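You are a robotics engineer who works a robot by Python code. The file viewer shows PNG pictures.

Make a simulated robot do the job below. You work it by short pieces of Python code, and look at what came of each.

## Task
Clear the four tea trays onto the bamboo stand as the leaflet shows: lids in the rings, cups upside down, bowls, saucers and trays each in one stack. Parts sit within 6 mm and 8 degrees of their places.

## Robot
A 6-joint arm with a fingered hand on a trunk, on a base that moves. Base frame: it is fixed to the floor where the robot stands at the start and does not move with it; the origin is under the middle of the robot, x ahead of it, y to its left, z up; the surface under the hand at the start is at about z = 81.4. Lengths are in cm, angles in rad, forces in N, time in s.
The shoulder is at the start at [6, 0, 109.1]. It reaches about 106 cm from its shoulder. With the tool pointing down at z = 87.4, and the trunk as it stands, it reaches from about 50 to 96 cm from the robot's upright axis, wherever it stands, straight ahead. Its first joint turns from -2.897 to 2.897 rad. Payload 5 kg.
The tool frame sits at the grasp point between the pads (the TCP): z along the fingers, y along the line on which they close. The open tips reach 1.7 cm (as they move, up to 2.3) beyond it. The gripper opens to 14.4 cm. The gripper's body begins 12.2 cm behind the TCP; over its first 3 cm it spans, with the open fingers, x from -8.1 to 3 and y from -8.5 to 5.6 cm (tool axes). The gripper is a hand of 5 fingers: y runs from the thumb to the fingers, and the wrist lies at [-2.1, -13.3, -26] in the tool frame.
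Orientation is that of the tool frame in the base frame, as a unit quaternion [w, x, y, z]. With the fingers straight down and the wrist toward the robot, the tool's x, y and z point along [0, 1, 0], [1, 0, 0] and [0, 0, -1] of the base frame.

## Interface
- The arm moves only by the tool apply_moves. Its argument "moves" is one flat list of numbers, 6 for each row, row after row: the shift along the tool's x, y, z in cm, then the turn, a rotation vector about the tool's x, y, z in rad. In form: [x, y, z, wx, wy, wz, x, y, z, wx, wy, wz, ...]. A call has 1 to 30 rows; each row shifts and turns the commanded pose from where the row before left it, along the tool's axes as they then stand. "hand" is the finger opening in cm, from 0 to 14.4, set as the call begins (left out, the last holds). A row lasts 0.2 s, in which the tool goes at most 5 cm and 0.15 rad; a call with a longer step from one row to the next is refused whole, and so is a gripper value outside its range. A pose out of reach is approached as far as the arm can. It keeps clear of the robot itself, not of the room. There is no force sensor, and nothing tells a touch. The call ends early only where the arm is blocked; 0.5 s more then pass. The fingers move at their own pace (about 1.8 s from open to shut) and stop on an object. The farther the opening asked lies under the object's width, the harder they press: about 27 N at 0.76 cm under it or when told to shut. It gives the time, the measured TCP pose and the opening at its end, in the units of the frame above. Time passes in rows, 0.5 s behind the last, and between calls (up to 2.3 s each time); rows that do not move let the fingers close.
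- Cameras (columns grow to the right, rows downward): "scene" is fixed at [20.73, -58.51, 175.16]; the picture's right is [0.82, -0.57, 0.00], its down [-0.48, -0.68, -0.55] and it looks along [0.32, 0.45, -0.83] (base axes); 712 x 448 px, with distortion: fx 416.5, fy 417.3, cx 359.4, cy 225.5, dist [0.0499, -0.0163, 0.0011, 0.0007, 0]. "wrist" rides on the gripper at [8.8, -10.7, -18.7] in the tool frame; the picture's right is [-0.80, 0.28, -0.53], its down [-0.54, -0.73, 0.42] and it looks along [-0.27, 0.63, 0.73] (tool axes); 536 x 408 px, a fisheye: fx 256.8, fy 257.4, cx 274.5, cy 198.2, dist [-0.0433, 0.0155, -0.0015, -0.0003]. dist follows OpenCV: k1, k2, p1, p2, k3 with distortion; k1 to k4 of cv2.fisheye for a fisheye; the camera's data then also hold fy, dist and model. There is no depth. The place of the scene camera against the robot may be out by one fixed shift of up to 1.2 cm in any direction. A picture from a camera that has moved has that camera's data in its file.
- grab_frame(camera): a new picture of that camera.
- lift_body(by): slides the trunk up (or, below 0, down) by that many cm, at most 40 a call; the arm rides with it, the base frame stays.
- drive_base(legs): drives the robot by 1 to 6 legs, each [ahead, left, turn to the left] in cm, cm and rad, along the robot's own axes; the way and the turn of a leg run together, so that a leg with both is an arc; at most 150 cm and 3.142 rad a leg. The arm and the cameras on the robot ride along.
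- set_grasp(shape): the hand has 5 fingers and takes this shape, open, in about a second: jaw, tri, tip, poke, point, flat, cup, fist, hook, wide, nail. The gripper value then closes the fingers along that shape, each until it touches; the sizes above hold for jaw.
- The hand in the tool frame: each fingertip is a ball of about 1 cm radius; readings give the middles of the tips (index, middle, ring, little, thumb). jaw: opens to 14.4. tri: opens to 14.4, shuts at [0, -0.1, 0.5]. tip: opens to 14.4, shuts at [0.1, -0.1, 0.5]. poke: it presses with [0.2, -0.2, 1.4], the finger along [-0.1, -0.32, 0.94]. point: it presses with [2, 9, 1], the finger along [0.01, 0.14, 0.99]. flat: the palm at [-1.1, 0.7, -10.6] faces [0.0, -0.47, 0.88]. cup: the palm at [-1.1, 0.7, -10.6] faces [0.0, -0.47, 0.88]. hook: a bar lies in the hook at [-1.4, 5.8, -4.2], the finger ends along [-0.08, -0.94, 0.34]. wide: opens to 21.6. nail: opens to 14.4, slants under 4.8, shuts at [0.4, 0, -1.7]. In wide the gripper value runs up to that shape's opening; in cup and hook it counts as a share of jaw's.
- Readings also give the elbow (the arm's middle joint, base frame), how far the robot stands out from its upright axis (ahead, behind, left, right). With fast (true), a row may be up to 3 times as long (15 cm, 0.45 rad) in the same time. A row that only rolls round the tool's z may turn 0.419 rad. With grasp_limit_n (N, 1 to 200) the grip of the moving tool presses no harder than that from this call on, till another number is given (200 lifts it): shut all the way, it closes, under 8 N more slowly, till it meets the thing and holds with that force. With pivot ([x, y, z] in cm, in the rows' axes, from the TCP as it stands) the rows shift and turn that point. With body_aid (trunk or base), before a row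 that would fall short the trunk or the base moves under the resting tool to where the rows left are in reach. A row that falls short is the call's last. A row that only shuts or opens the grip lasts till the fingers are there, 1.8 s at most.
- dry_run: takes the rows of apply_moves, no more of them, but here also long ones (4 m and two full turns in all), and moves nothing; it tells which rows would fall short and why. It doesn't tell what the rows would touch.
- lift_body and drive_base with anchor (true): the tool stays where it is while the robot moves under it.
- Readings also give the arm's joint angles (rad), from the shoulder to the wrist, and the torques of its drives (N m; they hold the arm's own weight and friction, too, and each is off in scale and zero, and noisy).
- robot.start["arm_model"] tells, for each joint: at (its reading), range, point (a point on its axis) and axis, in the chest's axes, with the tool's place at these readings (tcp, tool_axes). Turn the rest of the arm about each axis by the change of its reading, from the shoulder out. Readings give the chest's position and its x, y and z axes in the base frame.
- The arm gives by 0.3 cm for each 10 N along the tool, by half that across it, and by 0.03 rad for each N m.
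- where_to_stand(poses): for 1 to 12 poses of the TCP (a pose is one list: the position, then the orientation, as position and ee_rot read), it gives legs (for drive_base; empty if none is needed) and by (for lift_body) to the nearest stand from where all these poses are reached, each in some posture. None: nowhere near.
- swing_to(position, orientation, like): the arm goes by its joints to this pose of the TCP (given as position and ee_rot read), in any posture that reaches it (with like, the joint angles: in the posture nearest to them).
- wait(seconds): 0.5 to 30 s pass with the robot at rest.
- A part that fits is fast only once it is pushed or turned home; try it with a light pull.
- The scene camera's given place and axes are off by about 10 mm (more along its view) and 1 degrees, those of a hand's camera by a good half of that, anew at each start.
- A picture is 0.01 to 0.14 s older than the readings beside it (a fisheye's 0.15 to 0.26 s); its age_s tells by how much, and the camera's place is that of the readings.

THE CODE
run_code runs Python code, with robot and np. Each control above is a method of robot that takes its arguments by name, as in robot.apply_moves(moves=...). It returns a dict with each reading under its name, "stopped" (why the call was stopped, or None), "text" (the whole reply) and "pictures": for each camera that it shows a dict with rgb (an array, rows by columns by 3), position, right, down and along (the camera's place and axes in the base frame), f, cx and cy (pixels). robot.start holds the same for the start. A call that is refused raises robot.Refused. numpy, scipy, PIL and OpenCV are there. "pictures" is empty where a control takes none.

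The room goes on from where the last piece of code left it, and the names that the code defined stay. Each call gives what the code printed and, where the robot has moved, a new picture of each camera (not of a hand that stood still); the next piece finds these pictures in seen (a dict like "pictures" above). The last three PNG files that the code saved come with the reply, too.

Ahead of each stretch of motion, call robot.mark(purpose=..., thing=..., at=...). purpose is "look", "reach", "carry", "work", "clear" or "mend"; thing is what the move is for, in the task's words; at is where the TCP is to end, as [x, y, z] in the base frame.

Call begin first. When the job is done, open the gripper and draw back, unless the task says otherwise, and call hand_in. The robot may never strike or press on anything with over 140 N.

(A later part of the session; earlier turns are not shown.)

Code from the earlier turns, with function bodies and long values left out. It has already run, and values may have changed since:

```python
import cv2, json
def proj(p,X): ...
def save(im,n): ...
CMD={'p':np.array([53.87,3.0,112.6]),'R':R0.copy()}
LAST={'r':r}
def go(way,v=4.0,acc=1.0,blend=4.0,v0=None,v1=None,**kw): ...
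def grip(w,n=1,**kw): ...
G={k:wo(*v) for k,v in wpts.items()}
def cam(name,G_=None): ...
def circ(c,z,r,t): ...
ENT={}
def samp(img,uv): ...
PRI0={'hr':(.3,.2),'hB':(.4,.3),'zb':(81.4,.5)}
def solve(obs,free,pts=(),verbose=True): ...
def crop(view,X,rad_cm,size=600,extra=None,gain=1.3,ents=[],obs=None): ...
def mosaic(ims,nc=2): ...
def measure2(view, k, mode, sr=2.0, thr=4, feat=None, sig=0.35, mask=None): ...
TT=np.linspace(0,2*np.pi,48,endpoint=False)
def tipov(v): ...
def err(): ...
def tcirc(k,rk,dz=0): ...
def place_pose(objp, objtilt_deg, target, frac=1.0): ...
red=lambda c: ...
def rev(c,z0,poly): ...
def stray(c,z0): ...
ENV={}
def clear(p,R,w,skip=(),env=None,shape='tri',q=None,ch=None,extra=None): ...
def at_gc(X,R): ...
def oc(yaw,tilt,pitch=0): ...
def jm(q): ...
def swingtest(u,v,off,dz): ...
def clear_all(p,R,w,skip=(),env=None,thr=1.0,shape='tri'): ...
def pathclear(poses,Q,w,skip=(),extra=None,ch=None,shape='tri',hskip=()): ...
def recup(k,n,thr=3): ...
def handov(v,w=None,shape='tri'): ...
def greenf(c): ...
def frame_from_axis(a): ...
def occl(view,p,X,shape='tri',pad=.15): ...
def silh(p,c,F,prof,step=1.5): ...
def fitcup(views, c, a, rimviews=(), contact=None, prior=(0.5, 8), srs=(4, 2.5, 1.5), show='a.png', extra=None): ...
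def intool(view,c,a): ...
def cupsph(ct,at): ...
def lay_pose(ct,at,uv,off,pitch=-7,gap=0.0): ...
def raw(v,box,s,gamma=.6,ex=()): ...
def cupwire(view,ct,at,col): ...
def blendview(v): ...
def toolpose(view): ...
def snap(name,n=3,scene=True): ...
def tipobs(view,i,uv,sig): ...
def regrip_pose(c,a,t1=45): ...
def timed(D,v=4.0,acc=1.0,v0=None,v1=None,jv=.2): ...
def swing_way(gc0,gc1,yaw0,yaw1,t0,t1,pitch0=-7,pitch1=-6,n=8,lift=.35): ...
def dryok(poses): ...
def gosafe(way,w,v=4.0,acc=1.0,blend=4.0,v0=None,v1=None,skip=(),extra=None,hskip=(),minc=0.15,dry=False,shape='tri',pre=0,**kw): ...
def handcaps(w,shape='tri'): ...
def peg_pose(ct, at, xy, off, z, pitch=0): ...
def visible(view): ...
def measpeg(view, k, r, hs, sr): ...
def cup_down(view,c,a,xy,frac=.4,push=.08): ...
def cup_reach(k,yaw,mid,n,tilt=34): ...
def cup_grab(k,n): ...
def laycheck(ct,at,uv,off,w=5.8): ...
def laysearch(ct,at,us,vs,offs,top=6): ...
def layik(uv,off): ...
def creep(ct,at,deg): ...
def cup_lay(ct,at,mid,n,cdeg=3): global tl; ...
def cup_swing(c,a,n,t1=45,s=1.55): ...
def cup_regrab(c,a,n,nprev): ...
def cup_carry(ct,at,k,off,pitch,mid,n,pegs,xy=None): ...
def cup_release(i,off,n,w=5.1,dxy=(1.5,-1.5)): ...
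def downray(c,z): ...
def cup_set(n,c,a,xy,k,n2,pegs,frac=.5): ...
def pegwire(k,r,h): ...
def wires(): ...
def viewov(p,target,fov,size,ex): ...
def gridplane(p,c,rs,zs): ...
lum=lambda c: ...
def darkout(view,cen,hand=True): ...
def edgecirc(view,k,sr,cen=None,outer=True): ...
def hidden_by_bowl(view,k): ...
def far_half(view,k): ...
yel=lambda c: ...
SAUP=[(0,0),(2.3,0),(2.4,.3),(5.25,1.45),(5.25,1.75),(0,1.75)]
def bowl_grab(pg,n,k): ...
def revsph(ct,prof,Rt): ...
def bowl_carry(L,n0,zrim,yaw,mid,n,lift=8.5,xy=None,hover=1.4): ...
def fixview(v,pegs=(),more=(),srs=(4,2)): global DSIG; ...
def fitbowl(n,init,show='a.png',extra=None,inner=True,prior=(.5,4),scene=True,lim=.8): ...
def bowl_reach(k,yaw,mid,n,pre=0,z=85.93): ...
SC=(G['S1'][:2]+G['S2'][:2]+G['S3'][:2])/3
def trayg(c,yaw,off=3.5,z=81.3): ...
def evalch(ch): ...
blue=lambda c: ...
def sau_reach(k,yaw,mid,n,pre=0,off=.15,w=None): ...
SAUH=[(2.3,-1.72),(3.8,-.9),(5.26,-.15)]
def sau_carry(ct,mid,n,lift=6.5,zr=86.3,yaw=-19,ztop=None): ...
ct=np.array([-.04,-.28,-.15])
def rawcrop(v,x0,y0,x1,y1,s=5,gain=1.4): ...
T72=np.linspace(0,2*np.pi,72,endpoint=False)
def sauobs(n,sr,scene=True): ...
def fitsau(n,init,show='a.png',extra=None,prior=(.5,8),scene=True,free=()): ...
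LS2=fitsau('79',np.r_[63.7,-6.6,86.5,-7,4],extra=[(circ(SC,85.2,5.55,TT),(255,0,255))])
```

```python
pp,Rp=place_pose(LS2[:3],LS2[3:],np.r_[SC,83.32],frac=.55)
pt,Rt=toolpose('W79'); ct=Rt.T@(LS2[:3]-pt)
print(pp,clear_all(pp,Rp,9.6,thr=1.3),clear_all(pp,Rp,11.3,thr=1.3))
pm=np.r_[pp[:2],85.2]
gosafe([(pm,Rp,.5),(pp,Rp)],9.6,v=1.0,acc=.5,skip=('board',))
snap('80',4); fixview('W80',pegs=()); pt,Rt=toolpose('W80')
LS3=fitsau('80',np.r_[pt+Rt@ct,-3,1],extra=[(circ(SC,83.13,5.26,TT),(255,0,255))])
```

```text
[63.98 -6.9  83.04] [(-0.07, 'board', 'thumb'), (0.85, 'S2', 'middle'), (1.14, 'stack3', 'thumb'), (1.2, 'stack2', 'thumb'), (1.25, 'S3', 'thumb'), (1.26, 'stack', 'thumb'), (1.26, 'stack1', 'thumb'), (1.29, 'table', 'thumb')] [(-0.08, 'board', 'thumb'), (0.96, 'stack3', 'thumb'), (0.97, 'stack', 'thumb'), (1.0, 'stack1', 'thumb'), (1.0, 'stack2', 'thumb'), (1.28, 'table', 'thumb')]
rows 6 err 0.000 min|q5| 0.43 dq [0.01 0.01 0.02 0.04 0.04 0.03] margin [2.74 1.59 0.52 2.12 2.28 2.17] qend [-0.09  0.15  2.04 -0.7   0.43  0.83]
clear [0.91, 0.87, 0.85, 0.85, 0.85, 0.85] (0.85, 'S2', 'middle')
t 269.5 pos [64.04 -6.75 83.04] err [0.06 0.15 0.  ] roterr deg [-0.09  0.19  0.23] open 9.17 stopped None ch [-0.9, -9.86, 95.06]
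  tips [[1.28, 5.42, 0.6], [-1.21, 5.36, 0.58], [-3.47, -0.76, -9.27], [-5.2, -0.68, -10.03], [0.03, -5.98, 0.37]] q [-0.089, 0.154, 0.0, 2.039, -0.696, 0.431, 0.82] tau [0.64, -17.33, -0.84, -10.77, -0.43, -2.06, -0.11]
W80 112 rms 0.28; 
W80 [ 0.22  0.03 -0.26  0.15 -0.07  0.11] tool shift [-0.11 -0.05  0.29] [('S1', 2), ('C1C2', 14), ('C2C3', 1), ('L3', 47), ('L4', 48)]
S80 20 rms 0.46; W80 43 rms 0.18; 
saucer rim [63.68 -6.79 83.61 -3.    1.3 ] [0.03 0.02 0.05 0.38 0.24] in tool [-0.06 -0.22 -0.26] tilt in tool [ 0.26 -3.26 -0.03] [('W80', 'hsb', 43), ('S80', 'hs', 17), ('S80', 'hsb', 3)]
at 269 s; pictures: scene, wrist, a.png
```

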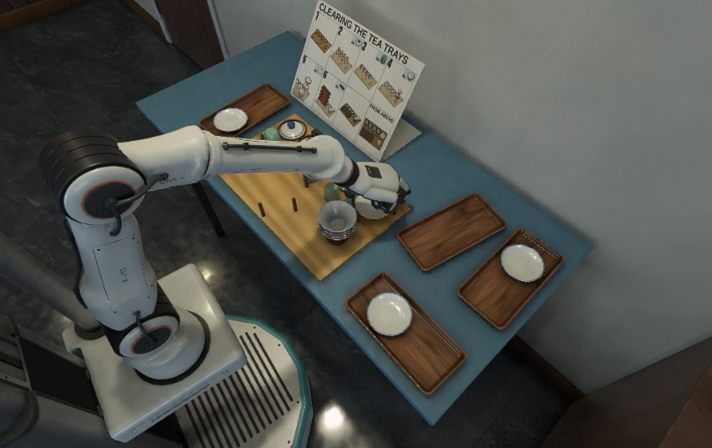

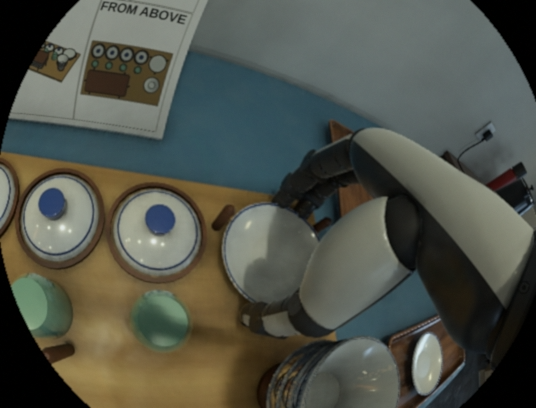

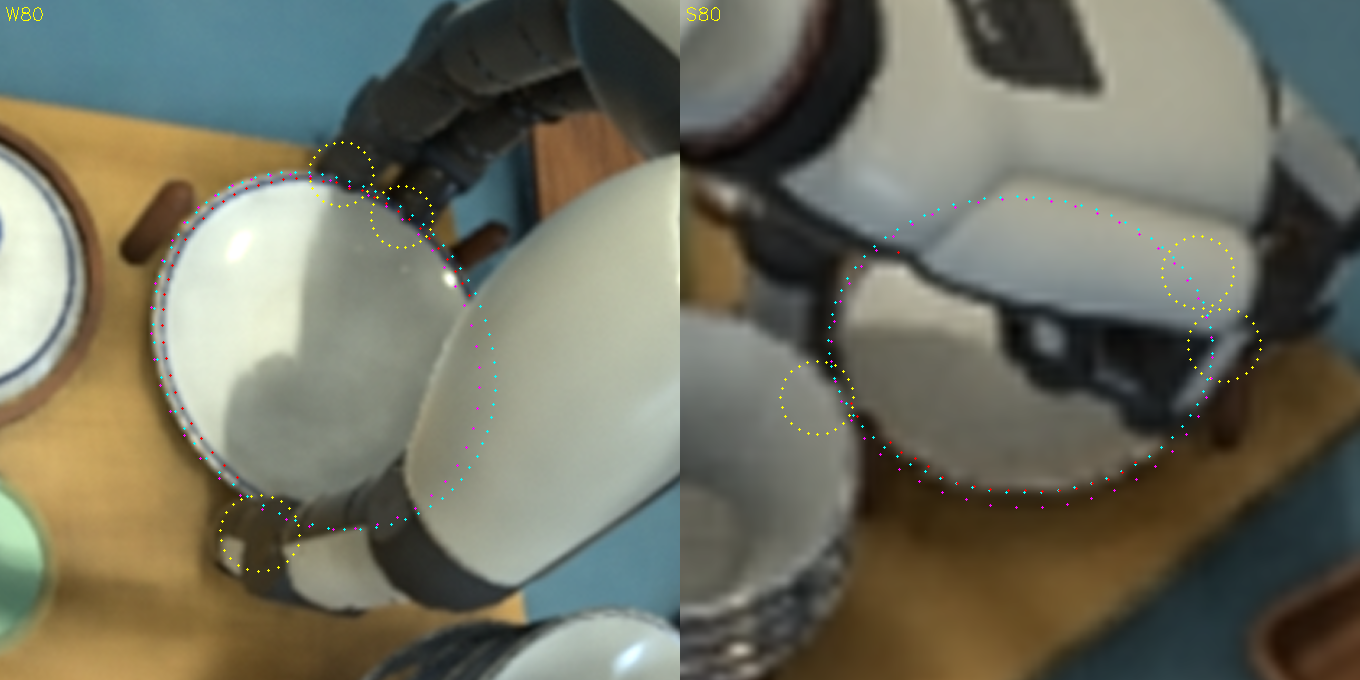

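```python
go([(CMD['p']+[-.02,-.05,-.2],None)],v=1,acc=.5)
```

```text
rows 1 err 0.000 min|q5| 0.42 dq [0.   0.   0.01 0.01 0.01 0.02] margin [2.77 1.62 0.52 2.15 2.43 2.16] qend [-0.09  0.16  2.04 -0.71  0.42  0.84]
t 269.8 pos [64.01 -6.75 83.02] err [0.05 0.2  0.18] roterr deg [-0.11  0.03  0.23] open 9.16 stopped None ch [-0.82, -9.92, 95.16]
  tips [[1.28, 5.42, 0.6], [-1.22, 5.46, 0.48], [-3.47, -0.76, -9.27], [-5.2, -0.68, -10.03], [0.03, -5.98, 0.37]] q [-0.089, 0.152, 0.0, 2.042, -0.705, 0.426, 0.831] tau [2.6, -15.1, -0.73, -8.78, -0.43, -1.22, -0.32]
at 270 s; pictures: scene, wrist
```

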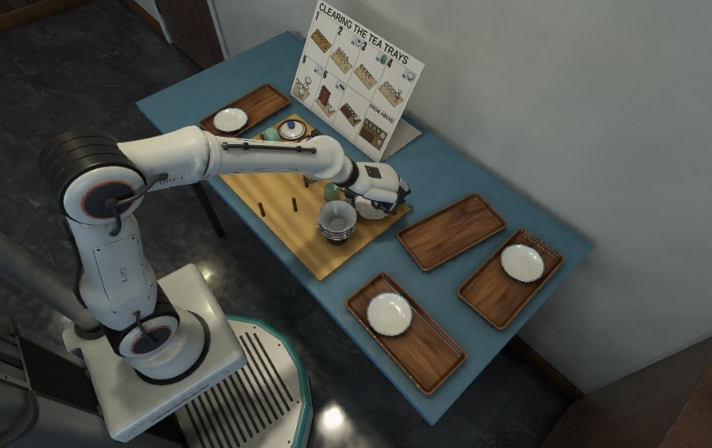

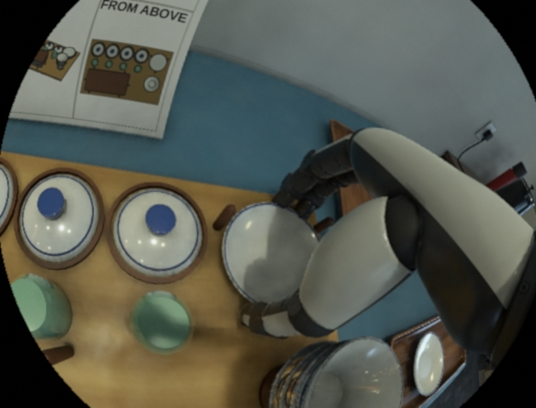

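```python
robot.mark(purpose='clear',thing='saucer',at=(CMD['p']+[0,0,6]).tolist())
go([(CMD['p']+[0,-.05,.24],None)],v=1,acc=.5)
grip(11.5,1)
snap('81',4); fixview('W81',pegs=())
LS4=fitsau('81',np.r_[SC,83.2,0,0],extra=[(circ(SC,83.13,5.26,TT),(255,0,255))],prior=(.4,3))
```

```text
rows 1 err 0.000 min|q5| 0.42 dq [0. 0. 0. 0. 0. 0.] margin [2.77 1.62 0.52 2.16 2.44 2.17] qend [-0.09  0.15  2.05 -0.71  0.42  0.83]
t 270.3 pos [63.88 -6.95 83.15] err [-0.08  0.05  0.07] roterr deg [-0.02  0.09  0.23] open 9.16 stopped None ch [-0.8, -9.92, 95.14]
  tips [[1.28, 5.42, 0.6], [-1.22, 5.46, 0.48], [-3.47, -0.76, -9.27], [-5.2, -0.68, -10.03], [0.03, -5.98, 0.37]] q [-0.087, 0.15, 0.0, 2.042, -0.696, 0.428, 0.819] tau [0.6, -17.12, -0.75, -11.65, -0.34, -2.0, -0.1]
t 272.0 pos [63.91 -6.94 83.15] err [-0.05  0.06  0.07] roterr deg [-0.18  0.12  0.14] open 11.26 stopped None ch [-0.8, -9.92, 95.15]
  tips [[1.17, 6.69, 0.51], [-1.16, 6.84, 0.46], [-3.55, -1.02, -7.89], [-5.25, -1.18, -9.04], [-0.03, -6.91, 0.35]] q [-0.087, 0.152, 0.0, 2.039, -0.693, 0.431, 0.813] tau [0.67, -17.78, -1.07, -10.85, -0.52, -2.12, 0.03]
W81 112 rms 0.26; 
W81 [-0.03  0.02 -0.02  0.17 -0.05  0.09] tool shift [ 0.03  0.07 -0.  ] [('S1', 1), ('C1C2', 14), ('C2C3', 1), ('L3', 48), ('L4', 48)]
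S81 22 rms 0.43; W81 46 rms 0.17; 
saucer rim [63.78 -6.81 83.39  0.81  0.56] [0.03 0.02 0.05 0.3  0.23] in tool [ 0.01 -0.19 -0.25] tilt in tool [0.79 0.58 0.06] [('W81', 'hsb', 46), ('S81', 'hs', 18), ('S81', 'hsb', 4)]
at 272 s; pictures: scene, wrist, a.png
```

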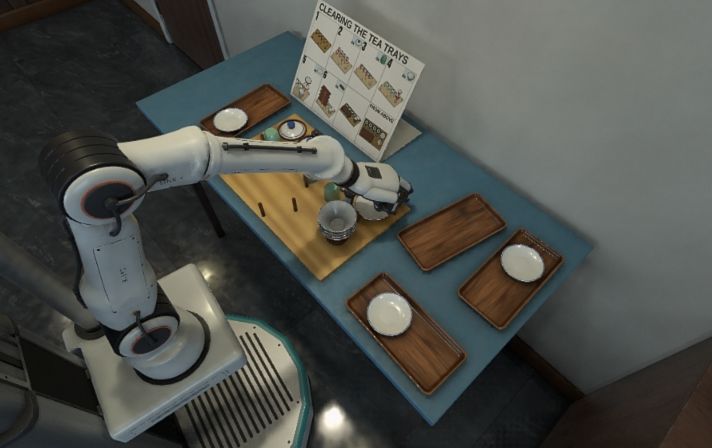

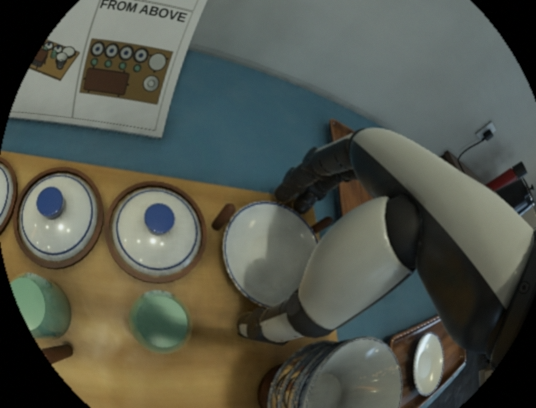

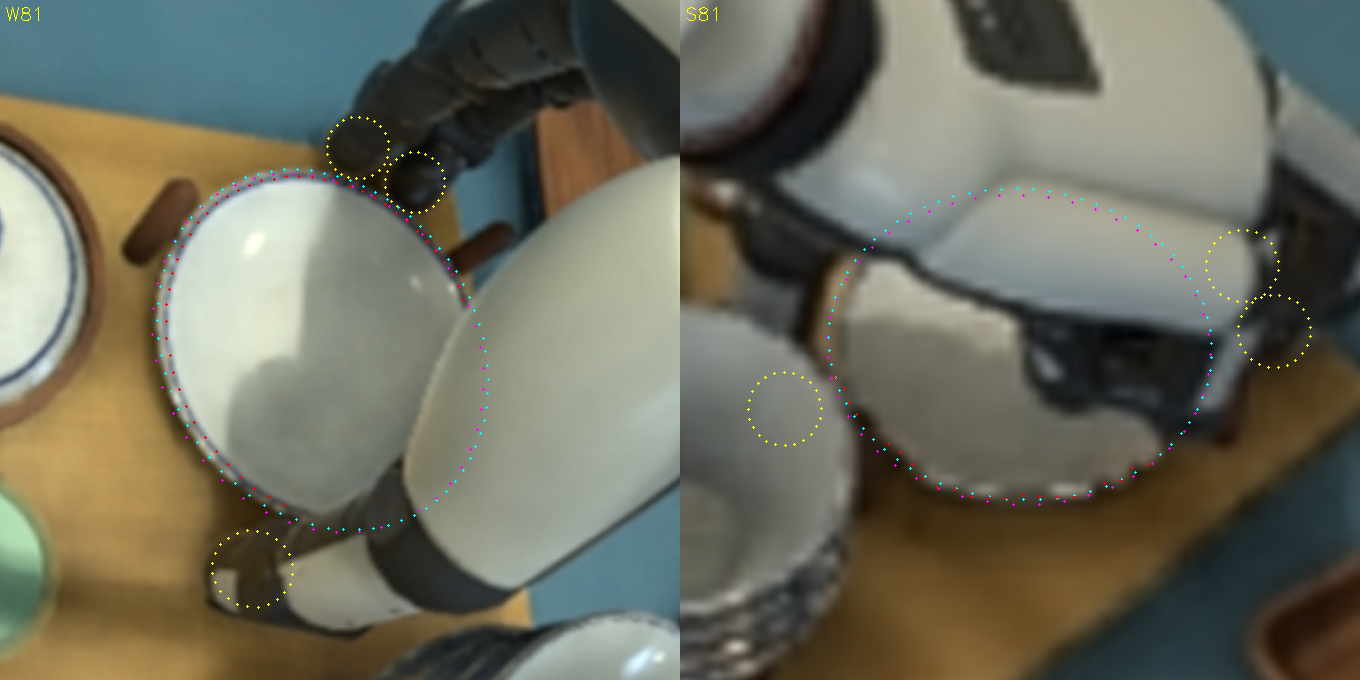

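```python
ENV['sst1']=rev(SC,81.41,SAUP)
ZS=82.03; SW=11.5
G['sC']=G['sC']+[-.1,0]
pg=sau_reach('C',-13,[(CMD['p']+[0,0,5.8],None,2.5)],'82')
LS=fitsau('82',np.r_[G['sC'],82.31],prior=(.4,.3))
print(LAST['r']['position'])
```

```text
rows 15 err 0.000 min|q5| 0.43 dq [0.08 0.12 0.19 0.11 0.1  0.17] margin [2.43 1.13 0.53 2.17 1.9  2.19] qend [ 0.44  0.93  0.8  -0.05  0.9  -0.54]
clear [0.34, 0.94, 0.99, 2.02, 4.15, 5.18, 5.86, 5.89, 5.75, 5.24, 5.26, 5.28, 3.72, 2.04, 1.37] (0.34, 'sst1', 'thumb')
t 275.5 pos [ 84.07 -41.45  84.56] err [-0.06 -0.04 -0.22] roterr deg [0.38 0.22 0.09] open 11.26 stopped None ch [-0.92, -9.92, 95.01]
  tips [[1.17, 6.69, 0.51], [-1.16, 6.84, 0.46], [-3.55, -1.02, -7.89], [-5.16, -1.22, -8.77], [-0.03, -6.91, 0.35]] q [0.44, 0.932, 0.0, 0.791, -0.049, 0.908, -0.541] tau [0.57, -33.4, -0.85, -12.59, 0.46, -2.41, 0.02]
S82 25 rms 0.38; W82 51 rms 0.23; 
saucer rim [ 83.97 -41.44  82.37   0.48   0.6 ] [0.02 0.01 0.04 0.21 0.18] in tool [-0.05 -0.07  2.16] tilt in tool [0.69 0.34 0.01] [('W82', 'hsb', 51), ('S82', 'hs', 25)]
[84.07, -41.45, 84.56]
at 276 s; pictures: scene, wrist, a.png
```

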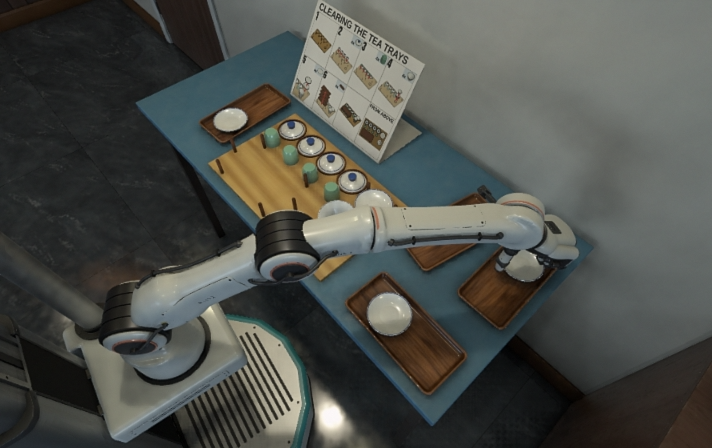

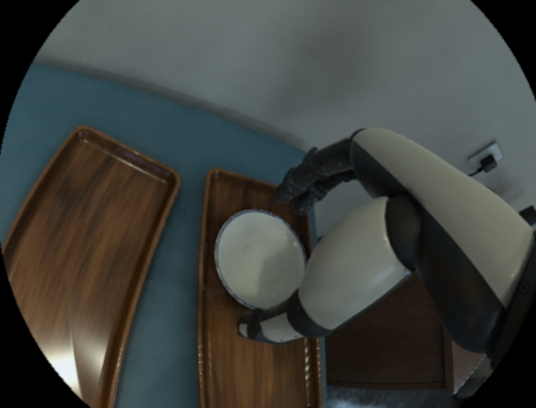

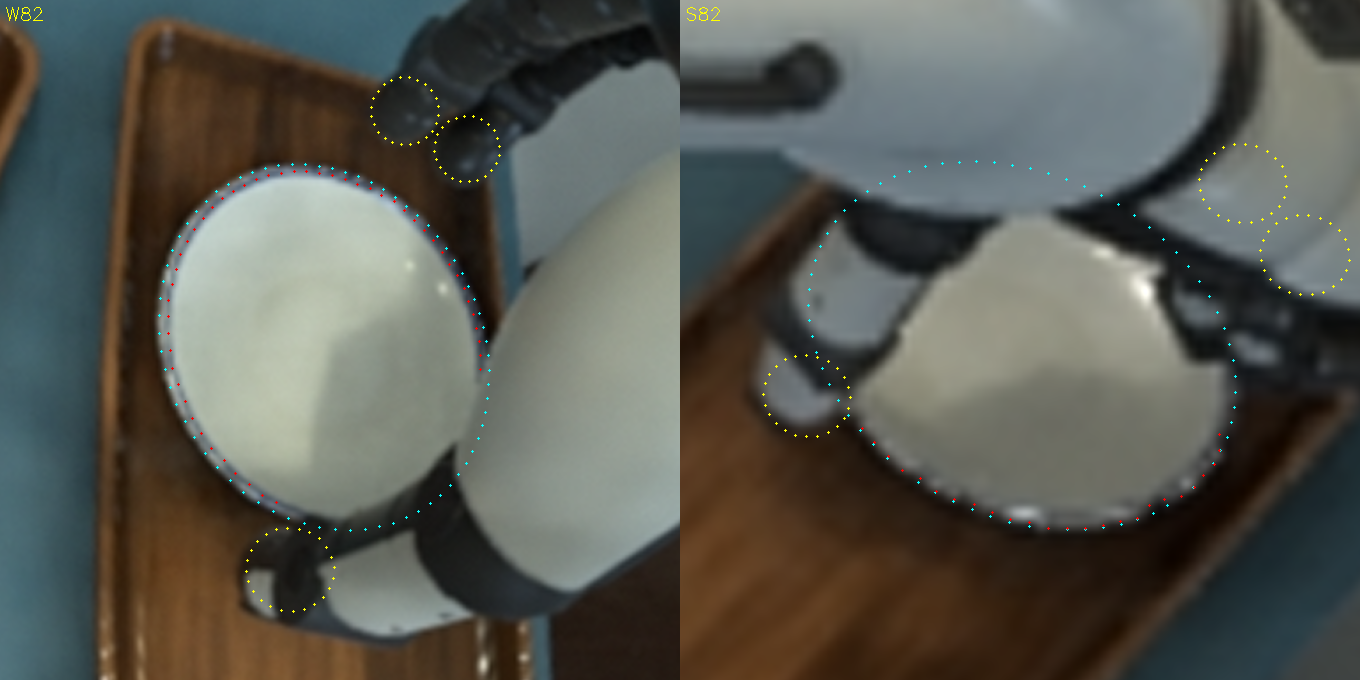

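```python
def sau_grab(pg,n,k,lim=6):
    go([(pg-err()*[.8,.3,.7],None)],v=2,acc=.6)
    grip(0.0,1,grasp_limit_n=lim)
    snap(n); del ENV['s'+k]
    return fitsau(n,np.r_[G['s'+k],82.32],prior=(.15,3))
G['sC']=LS[:2].copy()
LS=sau_grab(np.array([84.12,-41.5,82.52]),'83','C')
```

```text
rows 4 err 0.000 min|q5| 0.85 dq [0.   0.   0.01 0.01 0.02 0.01] margin [2.42 1.11 0.76 2.81 1.95 2.46] qend [ 0.44  0.95  0.82 -0.03  0.85 -0.53]
t 276.8 pos [ 84.12 -41.46  82.67] err [-0.05  0.03 -0.01] roterr deg [ 0.38  0.22 -0.07] open 11.26 stopped None ch [-0.92, -9.92, 95.01]
  tips [[1.17, 6.69, 0.51], [-1.16, 6.84, 0.46], [-3.55, -1.02, -7.89], [-5.16, -1.22, -8.77], [-0.03, -6.91, 0.35]] q [0.438, 0.942, 0.0, 0.824, -0.028, 0.859, -0.538] tau [1.0, -33.81, -0.76, -12.03, 0.61, -2.4, -0.12]
t 277.9 pos [ 84.12 -41.47  82.67] err [-0.05  0.02 -0.01] roterr deg [ 0.38  0.22 -0.07] open 9.65 stopped None ch [-0.92, -9.92, 95.0]
  tips [[1.26, 5.9, 0.55], [-1.2, 5.95, 0.62], [-3.48, -0.95, -8.11], [-5.07, -1.09, -9.1], [-0.01, -5.96, 0.38]] q [0.438, 0.942, 0.0, 0.824, -0.028, 0.857, -0.538] tau [0.82, -34.08, -0.43, -12.39, 0.52, -2.37, 0.0]
S83 21 rms 0.34; W83 45 rms 0.15; 
saucer rim [ 83.94 -41.46  82.62   0.87   0.47] [0.03 0.02 0.05 0.28 0.22] in tool [-0.04 -0.18  0.03] tilt in tool [0.65 0.74 0.01] [('W83', 'hsb', 45), ('S83', 'hs', 21)]
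at 278 s; pictures: scene, wrist, a.png
```

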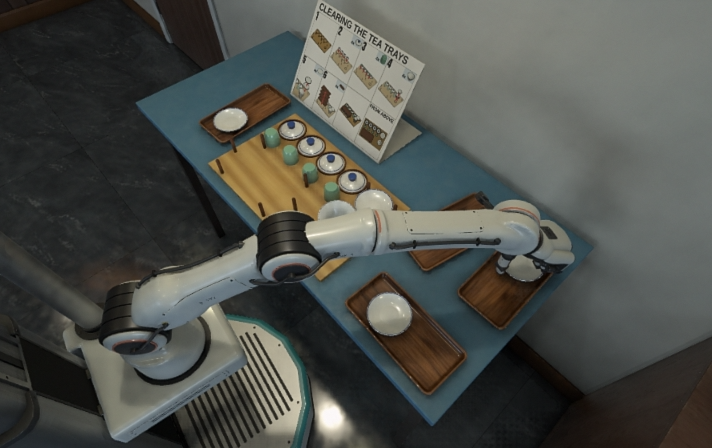

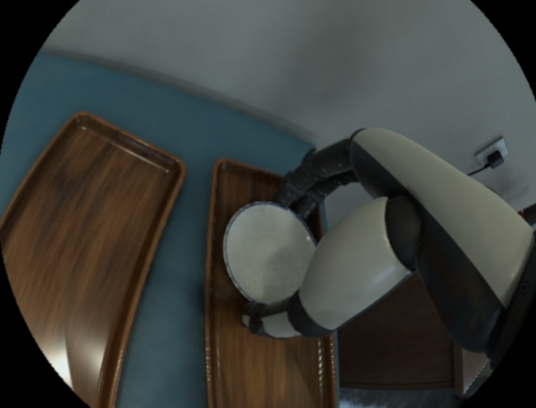

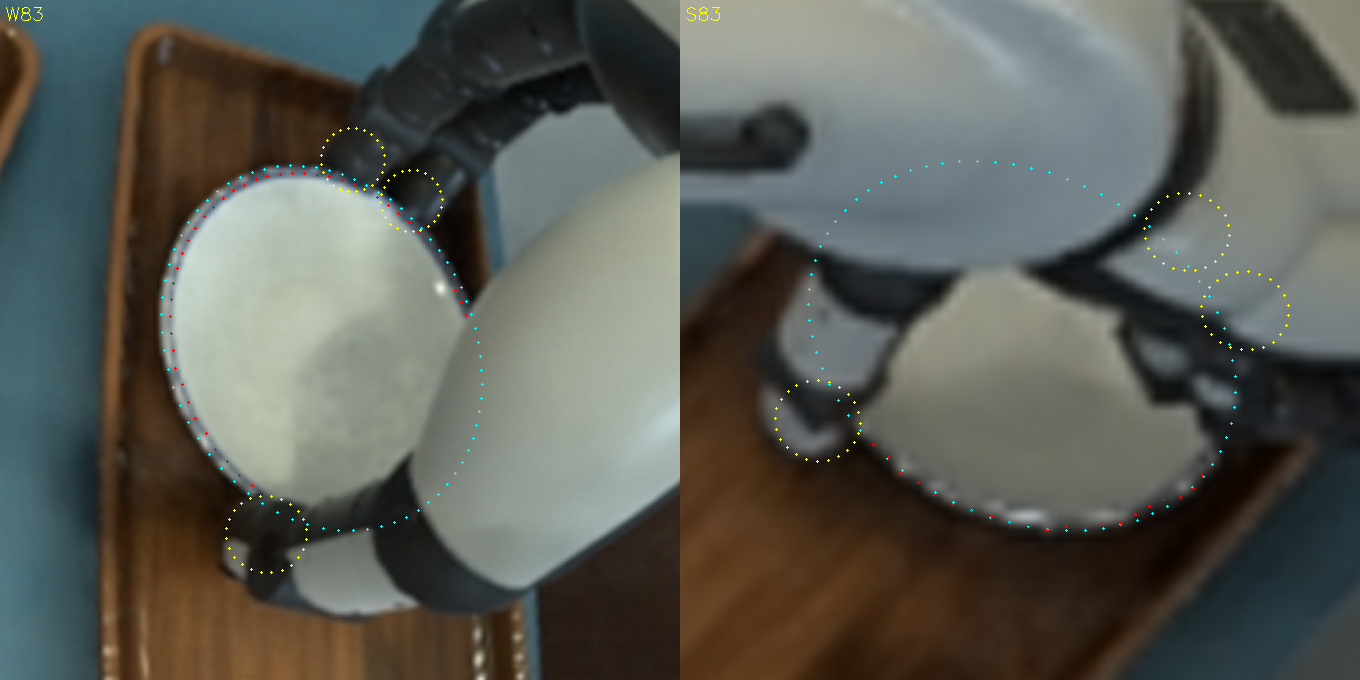

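```python
pt,Rt=toolpose('W83'); ct=Rt.T@(LS[:3]-pt)
LS2=sau_carry(ct,[],'84',lift=5.5,ztop=89.0,zr=86.3)
```

```text
rows 18 err 0.000 min|q5| 0.57 dq [0.06 0.1  0.17 0.09 0.08 0.13] margin [2.42 1.12 0.58 2.11 1.92 2.24] qend [-0.12  0.12  1.98 -0.75  0.58  0.76]
clear [0.98, 2.21, 3.98, 4.98, 4.76, 4.99, 4.91, 5.19, 5.66, 5.97, 5.21, 4.19, 4.03, 2.37, 1.67, 1.55, 1.26, 1.02] (0.98, 'yC', 'thumb')
held  [0.88, 2.11, 4.01, 4.97, 4.67, 4.74, 4.81, 4.89, 5.53, 5.56, 4.32, 2.71, 1.86, 1.91, 2.65, 2.61, 1.47, 0.93] (0.88, 'yC')
t 282.0 pos [63.8  -6.7  86.52] err [-0.13  0.1   0.19] roterr deg [0.19 0.15 0.04] open 9.61 stopped None ch [-0.93, -9.92, 95.16]
  tips [[1.28, 5.71, 0.55], [-1.23, 5.88, 0.58], [-3.46, -0.73, -9.28], [-5.21, -0.82, -10.02], [-0.01, -5.96, 0.38]] q [-0.122, 0.12, 0.0, 1.983, -0.735, 0.581, 0.747] tau [0.1, -18.18, -0.42, -11.76, -0.7, -2.4, 0.09]
W84 118 rms 0.23; 
W84 [ 0.05 -0.    0.05  0.11  0.19 -0.03] tool shift [ 0.07 -0.12  0.05] [('T2', 3), ('S1', 1), ('C1C2', 13), ('C2C3', 1), ('L2', 4), ('L3', 48), ('L4', 48)]
S84 20 rms 0.62; W84 44 rms 0.18; 
saucer rim [63.8  -6.78 86.47  0.85 -0.08] [0.03 0.02 0.04 0.29 0.23] in tool [-0.02 -0.09  0.06] tilt in tool [0.2  0.83 0.01] [('W84', 'hsb', 44), ('S84', 'hs', 20)]
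at 282 s; pictures: scene, wrist, a.png
```

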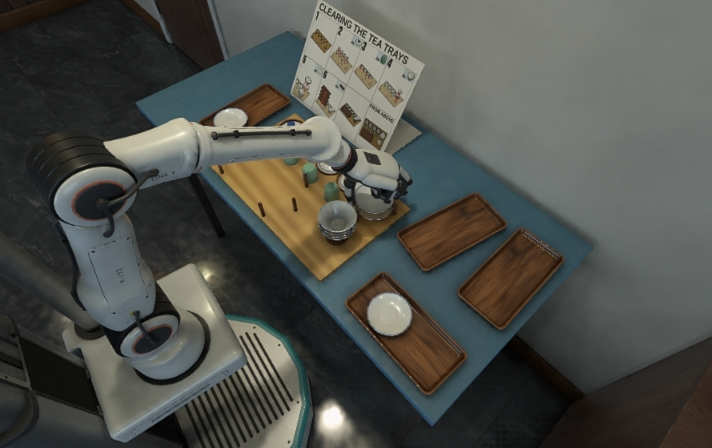

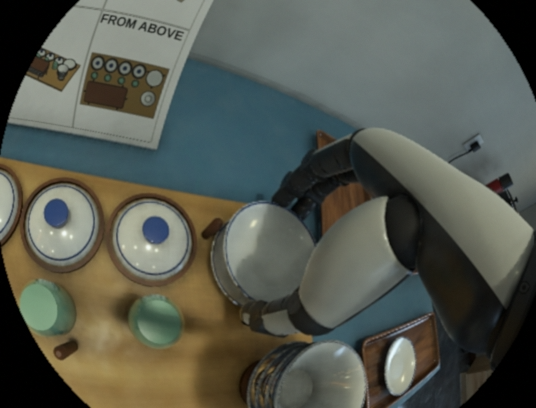

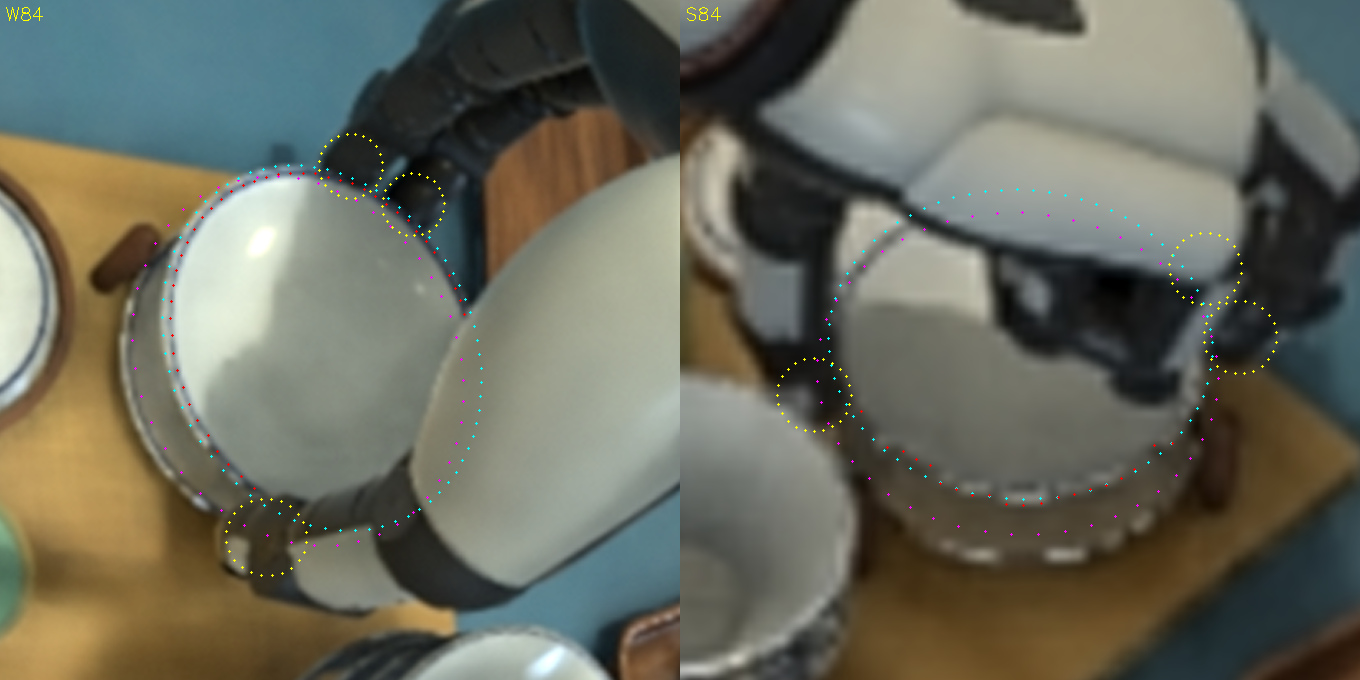

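```python
pp=np.r_[CMD['p'][:2]+[-.06,.0],84.15]
go([(pp,None)],v=1.0,acc=.5)
snap('85',3); pt,Rt=toolpose('W85')
LS3=fitsau('85',np.r_[pt+Rt@ct,0,0],extra=[(circ(SC,83.2,5.26,TT),(255,0,255))],prior=(.2,3))
```

```text
rows 4 err 0.000 min|q5| 0.53 dq [0.   0.01 0.01 0.02 0.02 0.03] margin [2.74 1.59 0.56 2.06 2.28 2.15] qend [-0.12  0.15  2.01 -0.8   0.53  0.85]
t 283.1 pos [63.78 -6.79 84.22] err [-0.09  0.01  0.07] roterr deg [0.19 0.15 0.04] open 9.6 stopped None ch [-0.92, -9.92, 95.16]
  tips [[1.28, 5.71, 0.55], [-1.23, 5.88, 0.58], [-3.46, -0.73, -9.28], [-5.21, -0.82, -10.02], [-0.01, -5.96, 0.38]] q [-0.122, 0.148, 0.0, 2.009, -0.784, 0.529, 0.829] tau [0.62, -17.92, -0.6, -10.7, -0.63, -2.02, 0.05]
S85 14 rms 0.70; W85 44 rms 0.21; 
saucer rim [63.64 -6.72 84.2   1.41  0.38] [0.03 0.02 0.05 0.29 0.27] in tool [ 0.   -0.15 -0.02] tilt in tool [0.82 1.2  0.02] [('W85', 'hsb', 44), ('S85', 'hs', 11), ('S85', 'hsb', 3)]
at 283 s; pictures: scene, wrist, a.png
```

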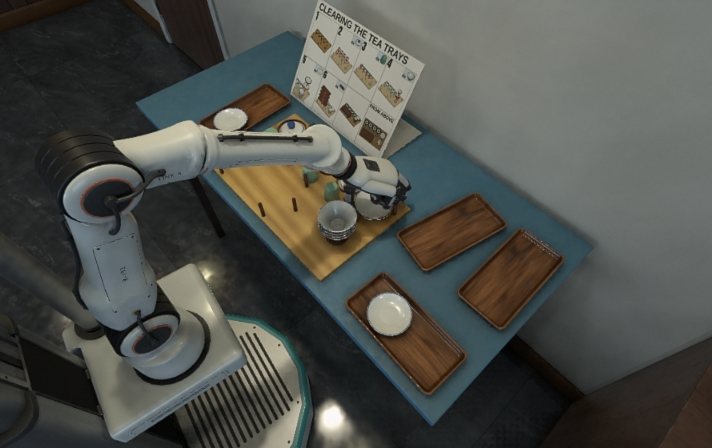

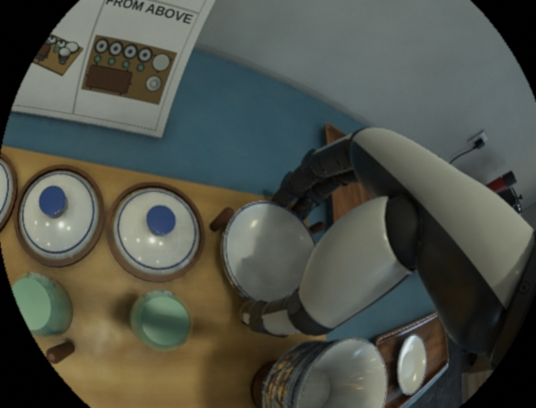

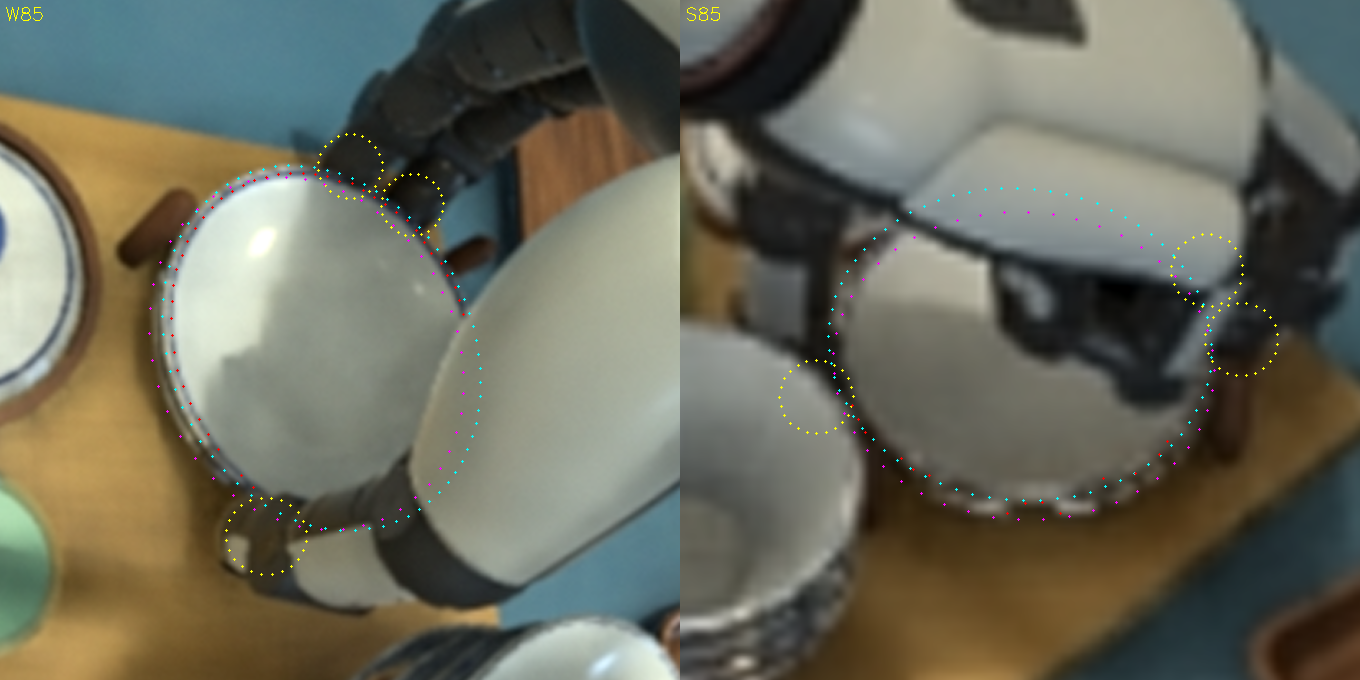

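```python
robot.mark(purpose='clear',thing='saucer',at=(CMD['p']+[0,0,6]).tolist())
grip(11.6,1)
snap('86',4); fixview('W86',pegs=())
LS4=fitsau('86',np.r_[SC,83.9,0,0],extra=[(circ(SC,83.2,5.26,TT),(255,0,255))],prior=(.3,2))
ENV['sst2']=rev(SC,82.15,SAUP)
Rg=oc(-62,0,-1); pg=at_gc(np.r_[G['sA'],ZS],Rg)+Rg[:,1]*.15
way=[(CMD['p']+[0,0,5.2],None,2),(np.r_[62,-22,90],oc(-35,0,-1),5),(pg+[0,0,6.5],Rg,4),(pg+[0,0,2.2],Rg)]
gosafe(way,SW,v=4.5,acc=1.1,dry=True);
```

```text
t 284.6 pos [63.76 -6.79 84.25] err [-0.11  0.01  0.1 ] roterr deg [0.19 0.15 0.04] open 11.57 stopped None ch [-0.93, -9.92, 95.16]
  tips [[1.19, 6.71, 0.58], [-1.16, 6.61, 0.62], [-3.45, -1.04, -7.86], [-5.09, -1.1, -8.92], [0.02, -6.99, 0.4]] q [-0.122, 0.148, 0.0, 2.009, -0.782, 0.529, 0.829] tau [0.96, -17.36, -0.3, -10.87, -0.62, -1.87, -0.17]
W86 110 rms 0.22; 
W86 [-0.01  0.01 -0.01  0.19  0.02  0.02] tool shift [0.06 0.02 0.02] [('C1C2', 13), ('C2C3', 1), ('L3', 48), ('L4', 48)]
S86 29 rms 0.80; W86 49 rms 0.20; 
saucer rim [63.88 -6.83 83.71  0.26 -0.81] [0.02 0.02 0.04 0.25 0.25] in tool [-0.06  0.07  0.52] tilt in tool [-0.69  0.5   0.01] [('W86', 'hsb', 49), ('S86', 'hs', 25), ('S86', 'hsb', 4)]
rows 13 err 0.000 min|q5| 0.53 dq [0.07 0.05 0.06 0.06 0.06 0.09] margin [2.53 1.36 0.33 1.86 2.07 1.83] qend [ 0.33 -0.06  2.24 -1.    0.71  1.17]
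clear [0.54, 1.21, 0.77, -0.32, 0.6, 2.82, 4.85, 6.35, 5.87, 5.51, 3.67, 1.99, 1.3] (-0.32, 'stack3', 'thumb')
at 285 s; pictures: scene, wrist, a.png
```

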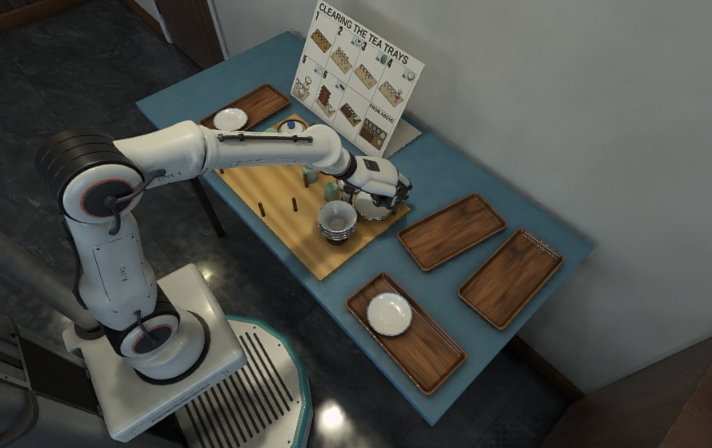

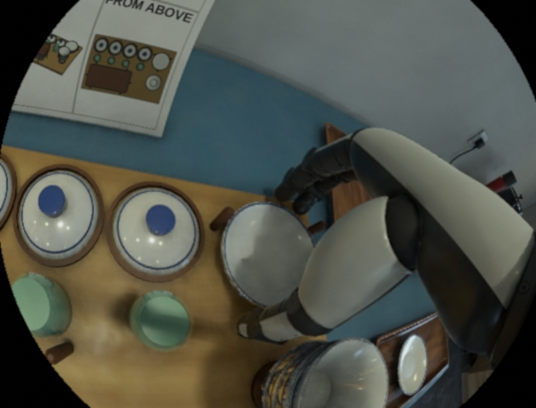

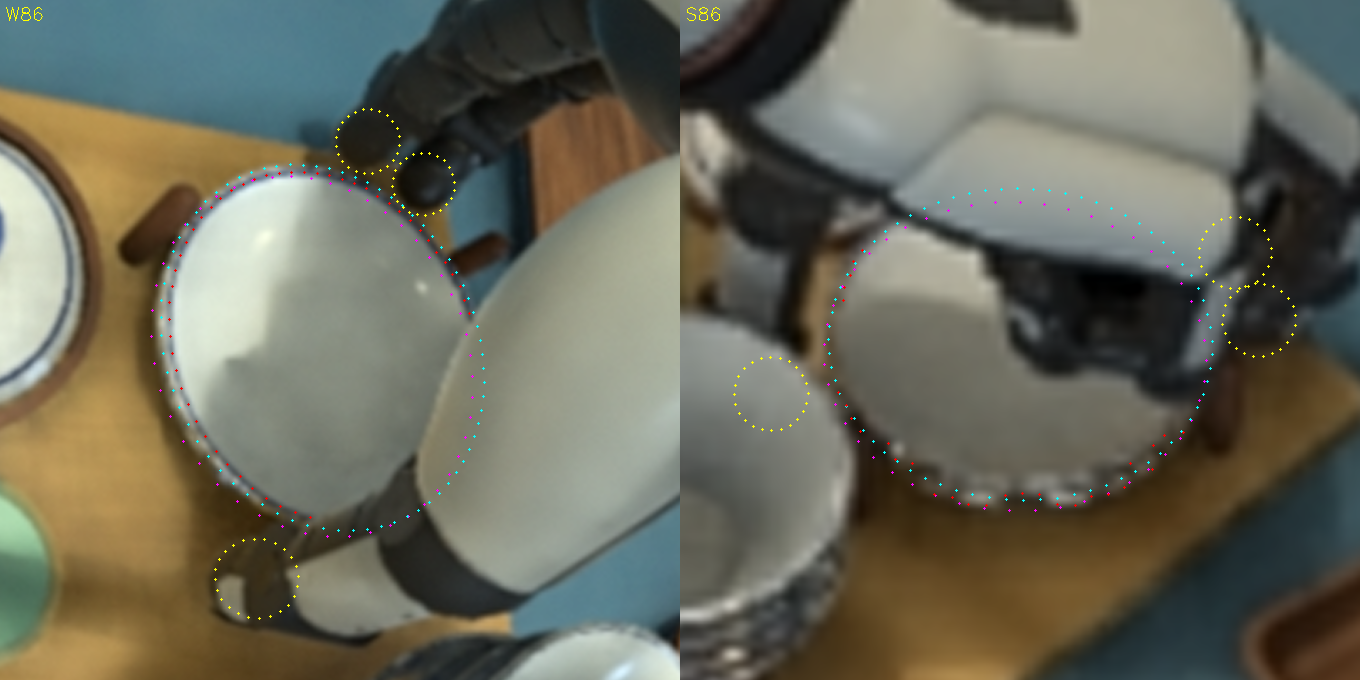

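```python
ZS=82.0
mid=[(CMD['p']+[.3,0,6.5],None,2.5),(np.r_[64,-20,92],oc(-32,0,-1),6)]
Rg=oc(-62,0,-1); pg=at_gc(np.r_[G['sA'],ZS],Rg)+Rg[:,1]*.15
ps,Q=gosafe(mid+[(pg+[0,0,6.5],Rg,4),(pg+[0,0,2.2],Rg)],SW,v=4.5,acc=1.1,dry=True)
if min(clear(p,R,SW,skip=('sst2','sst1'))[0] for p,R in ps)>.9:
    pg=sau_reach('A',-62,mid,'87')
    LS=fitsau('87',np.r_[G['sA'],82.31],prior=(.4,.3))
```

```text
rows 13 err 0.000 min|q5| 0.53 dq [0.07 0.05 0.07 0.06 0.07 0.1 ] margin [2.53 1.36 0.33 1.86 2.07 1.83] qend [ 0.33 -0.06  2.24 -1.    0.71  1.17]
clear [0.52, 1.31, 1.46, 0.91, 1.99, 3.65, 5.03, 6.55, 6.45, 5.72, 3.8, 2.0, 1.28] (0.52, 'sst2', 'thumb')
rows 13 err 0.000 min|q5| 0.53 dq [0.07 0.05 0.07 0.06 0.07 0.1 ] margin [2.53 1.36 0.33 1.86 2.07 1.83] qend [ 0.33 -0.06  2.24 -1.    0.71  1.17]
clear [0.52, 1.31, 1.46, 0.91, 1.99, 3.65, 5.03, 6.55, 6.45, 5.72, 3.8, 2.0, 1.28] (0.52, 'sst2', 'thumb')
t 287.6 pos [ 49.01 -33.55  84.8 ] err [-0.05  0.01  0.05] roterr deg [ 0.38  0.11 -0.09] open 11.51 stopped None ch [-0.96, -9.97, 95.16]
  tips [[1.21, 6.76, 0.57], [-1.16, 6.83, 0.64], [-3.45, -1.04, -7.86], [-5.15, -1.1, -8.77], [0.03, -6.92, 0.38]] q [0.337, -0.059, 0.0, 2.231, -0.988, 0.714, 1.152] tau [1.51, -12.76, -0.57, -11.41, -1.06, -1.06, -0.05]
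S87 26 rms 0.31; W87 53 rms 0.20; 
saucer rim [ 49.08 -33.4   82.12   0.8   -0.21] [0.01 0.02 0.03 0.18 0.2 ] in tool [ 0.12 -0.11  2.66] tilt in tool [0.61 0.56 0.01] [('W87', 'hsb', 53), ('S87', 'hs', 26)]
at 288 s; pictures: scene, wrist, a.png
```

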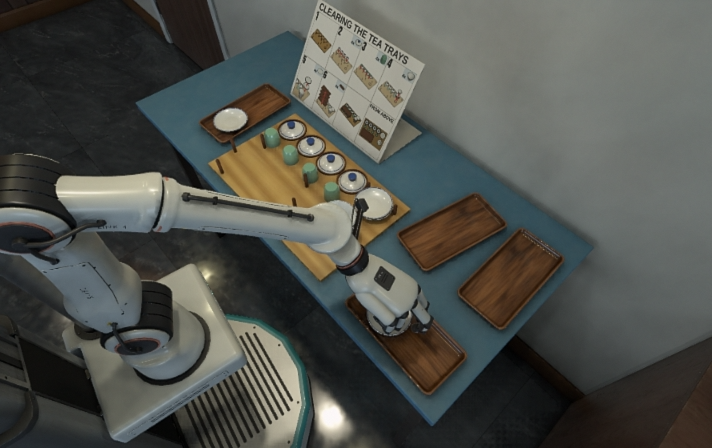

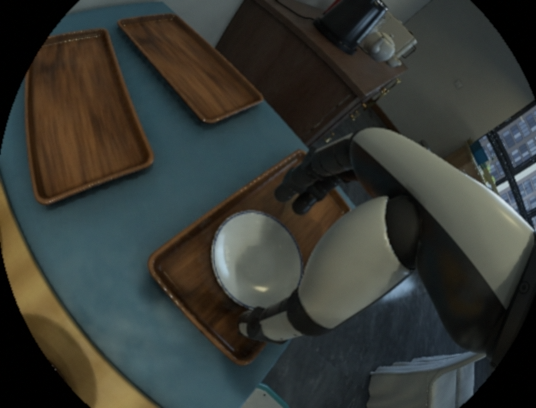

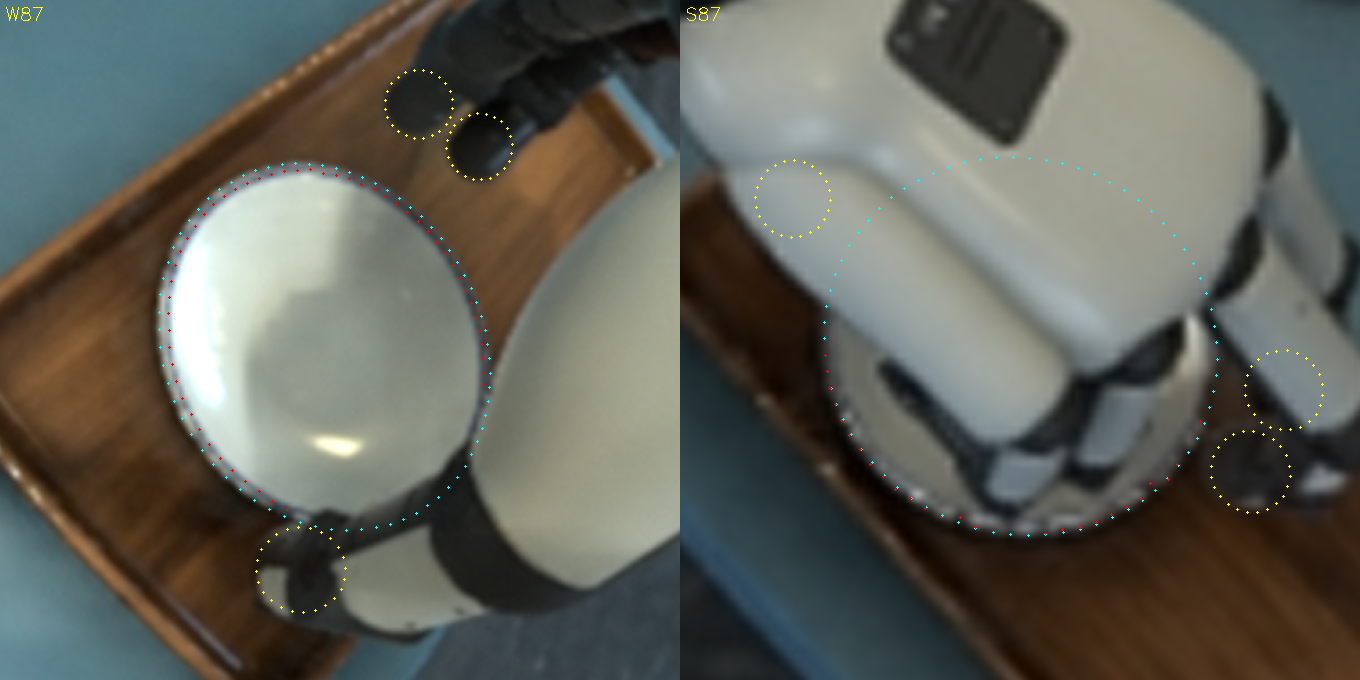

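```python
G['sA']=np.array([49.05,-33.42])
LS=sau_grab(np.array([49.11,-33.53,82.48]),'88','A')
```

```text
rows 4 err 0.000 min|q5| 0.66 dq [0.   0.01 0.01 0.03 0.02 0.04] margin [2.53 1.41 0.31 1.8  2.15 1.73] qend [ 0.33 -0.02  2.26 -1.06  0.66  1.27]
t 288.6 pos [ 49.06 -33.44  82.46] err [-0.09  0.09  0.01] roterr deg [ 0.24  0.19 -0.23] open 11.51 stopped None ch [-0.96, -9.97, 95.16]
  tips [[1.21, 6.76, 0.57], [-1.16, 6.83, 0.64], [-3.45, -1.04, -7.86], [-5.15, -1.1, -8.77], [0.03, -6.92, 0.38]] q [0.333, -0.023, 0.0, 2.257, -1.047, 0.668, 1.253] tau [0.97, -13.5, -0.43, -10.57, -1.04, -1.06, 0.08]
t 289.9 pos [ 49.06 -33.44  82.47] err [-0.09  0.09  0.02] roterr deg [ 0.24  0.19 -0.23] open 9.49 stopped None ch [-0.96, -9.97, 95.15]
  tips [[1.23, 5.78, 0.53], [-1.14, 5.87, 0.5], [-3.46, -0.89, -8.09], [-5.15, -1.19, -9.0], [-0.02, -6.01, 0.31]] q [0.333, -0.023, 0.0, 2.257, -1.047, 0.667, 1.253] tau [1.25, -13.28, -1.23, -10.59, -1.08, -1.09, -0.05]
S88 14 rms 0.23; W88 42 rms 0.17; 
saucer rim [ 48.97 -33.25  82.32   0.14  -0.58] [0.01 0.03 0.04 0.23 0.34] in tool [-0.   -0.21  0.15] tilt in tool [-0.15  0.58  0.01] [('W88', 'hsb', 42), ('S88', 'hs', 14)]
at 290 s; pictures: scene, wrist, a.png
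```

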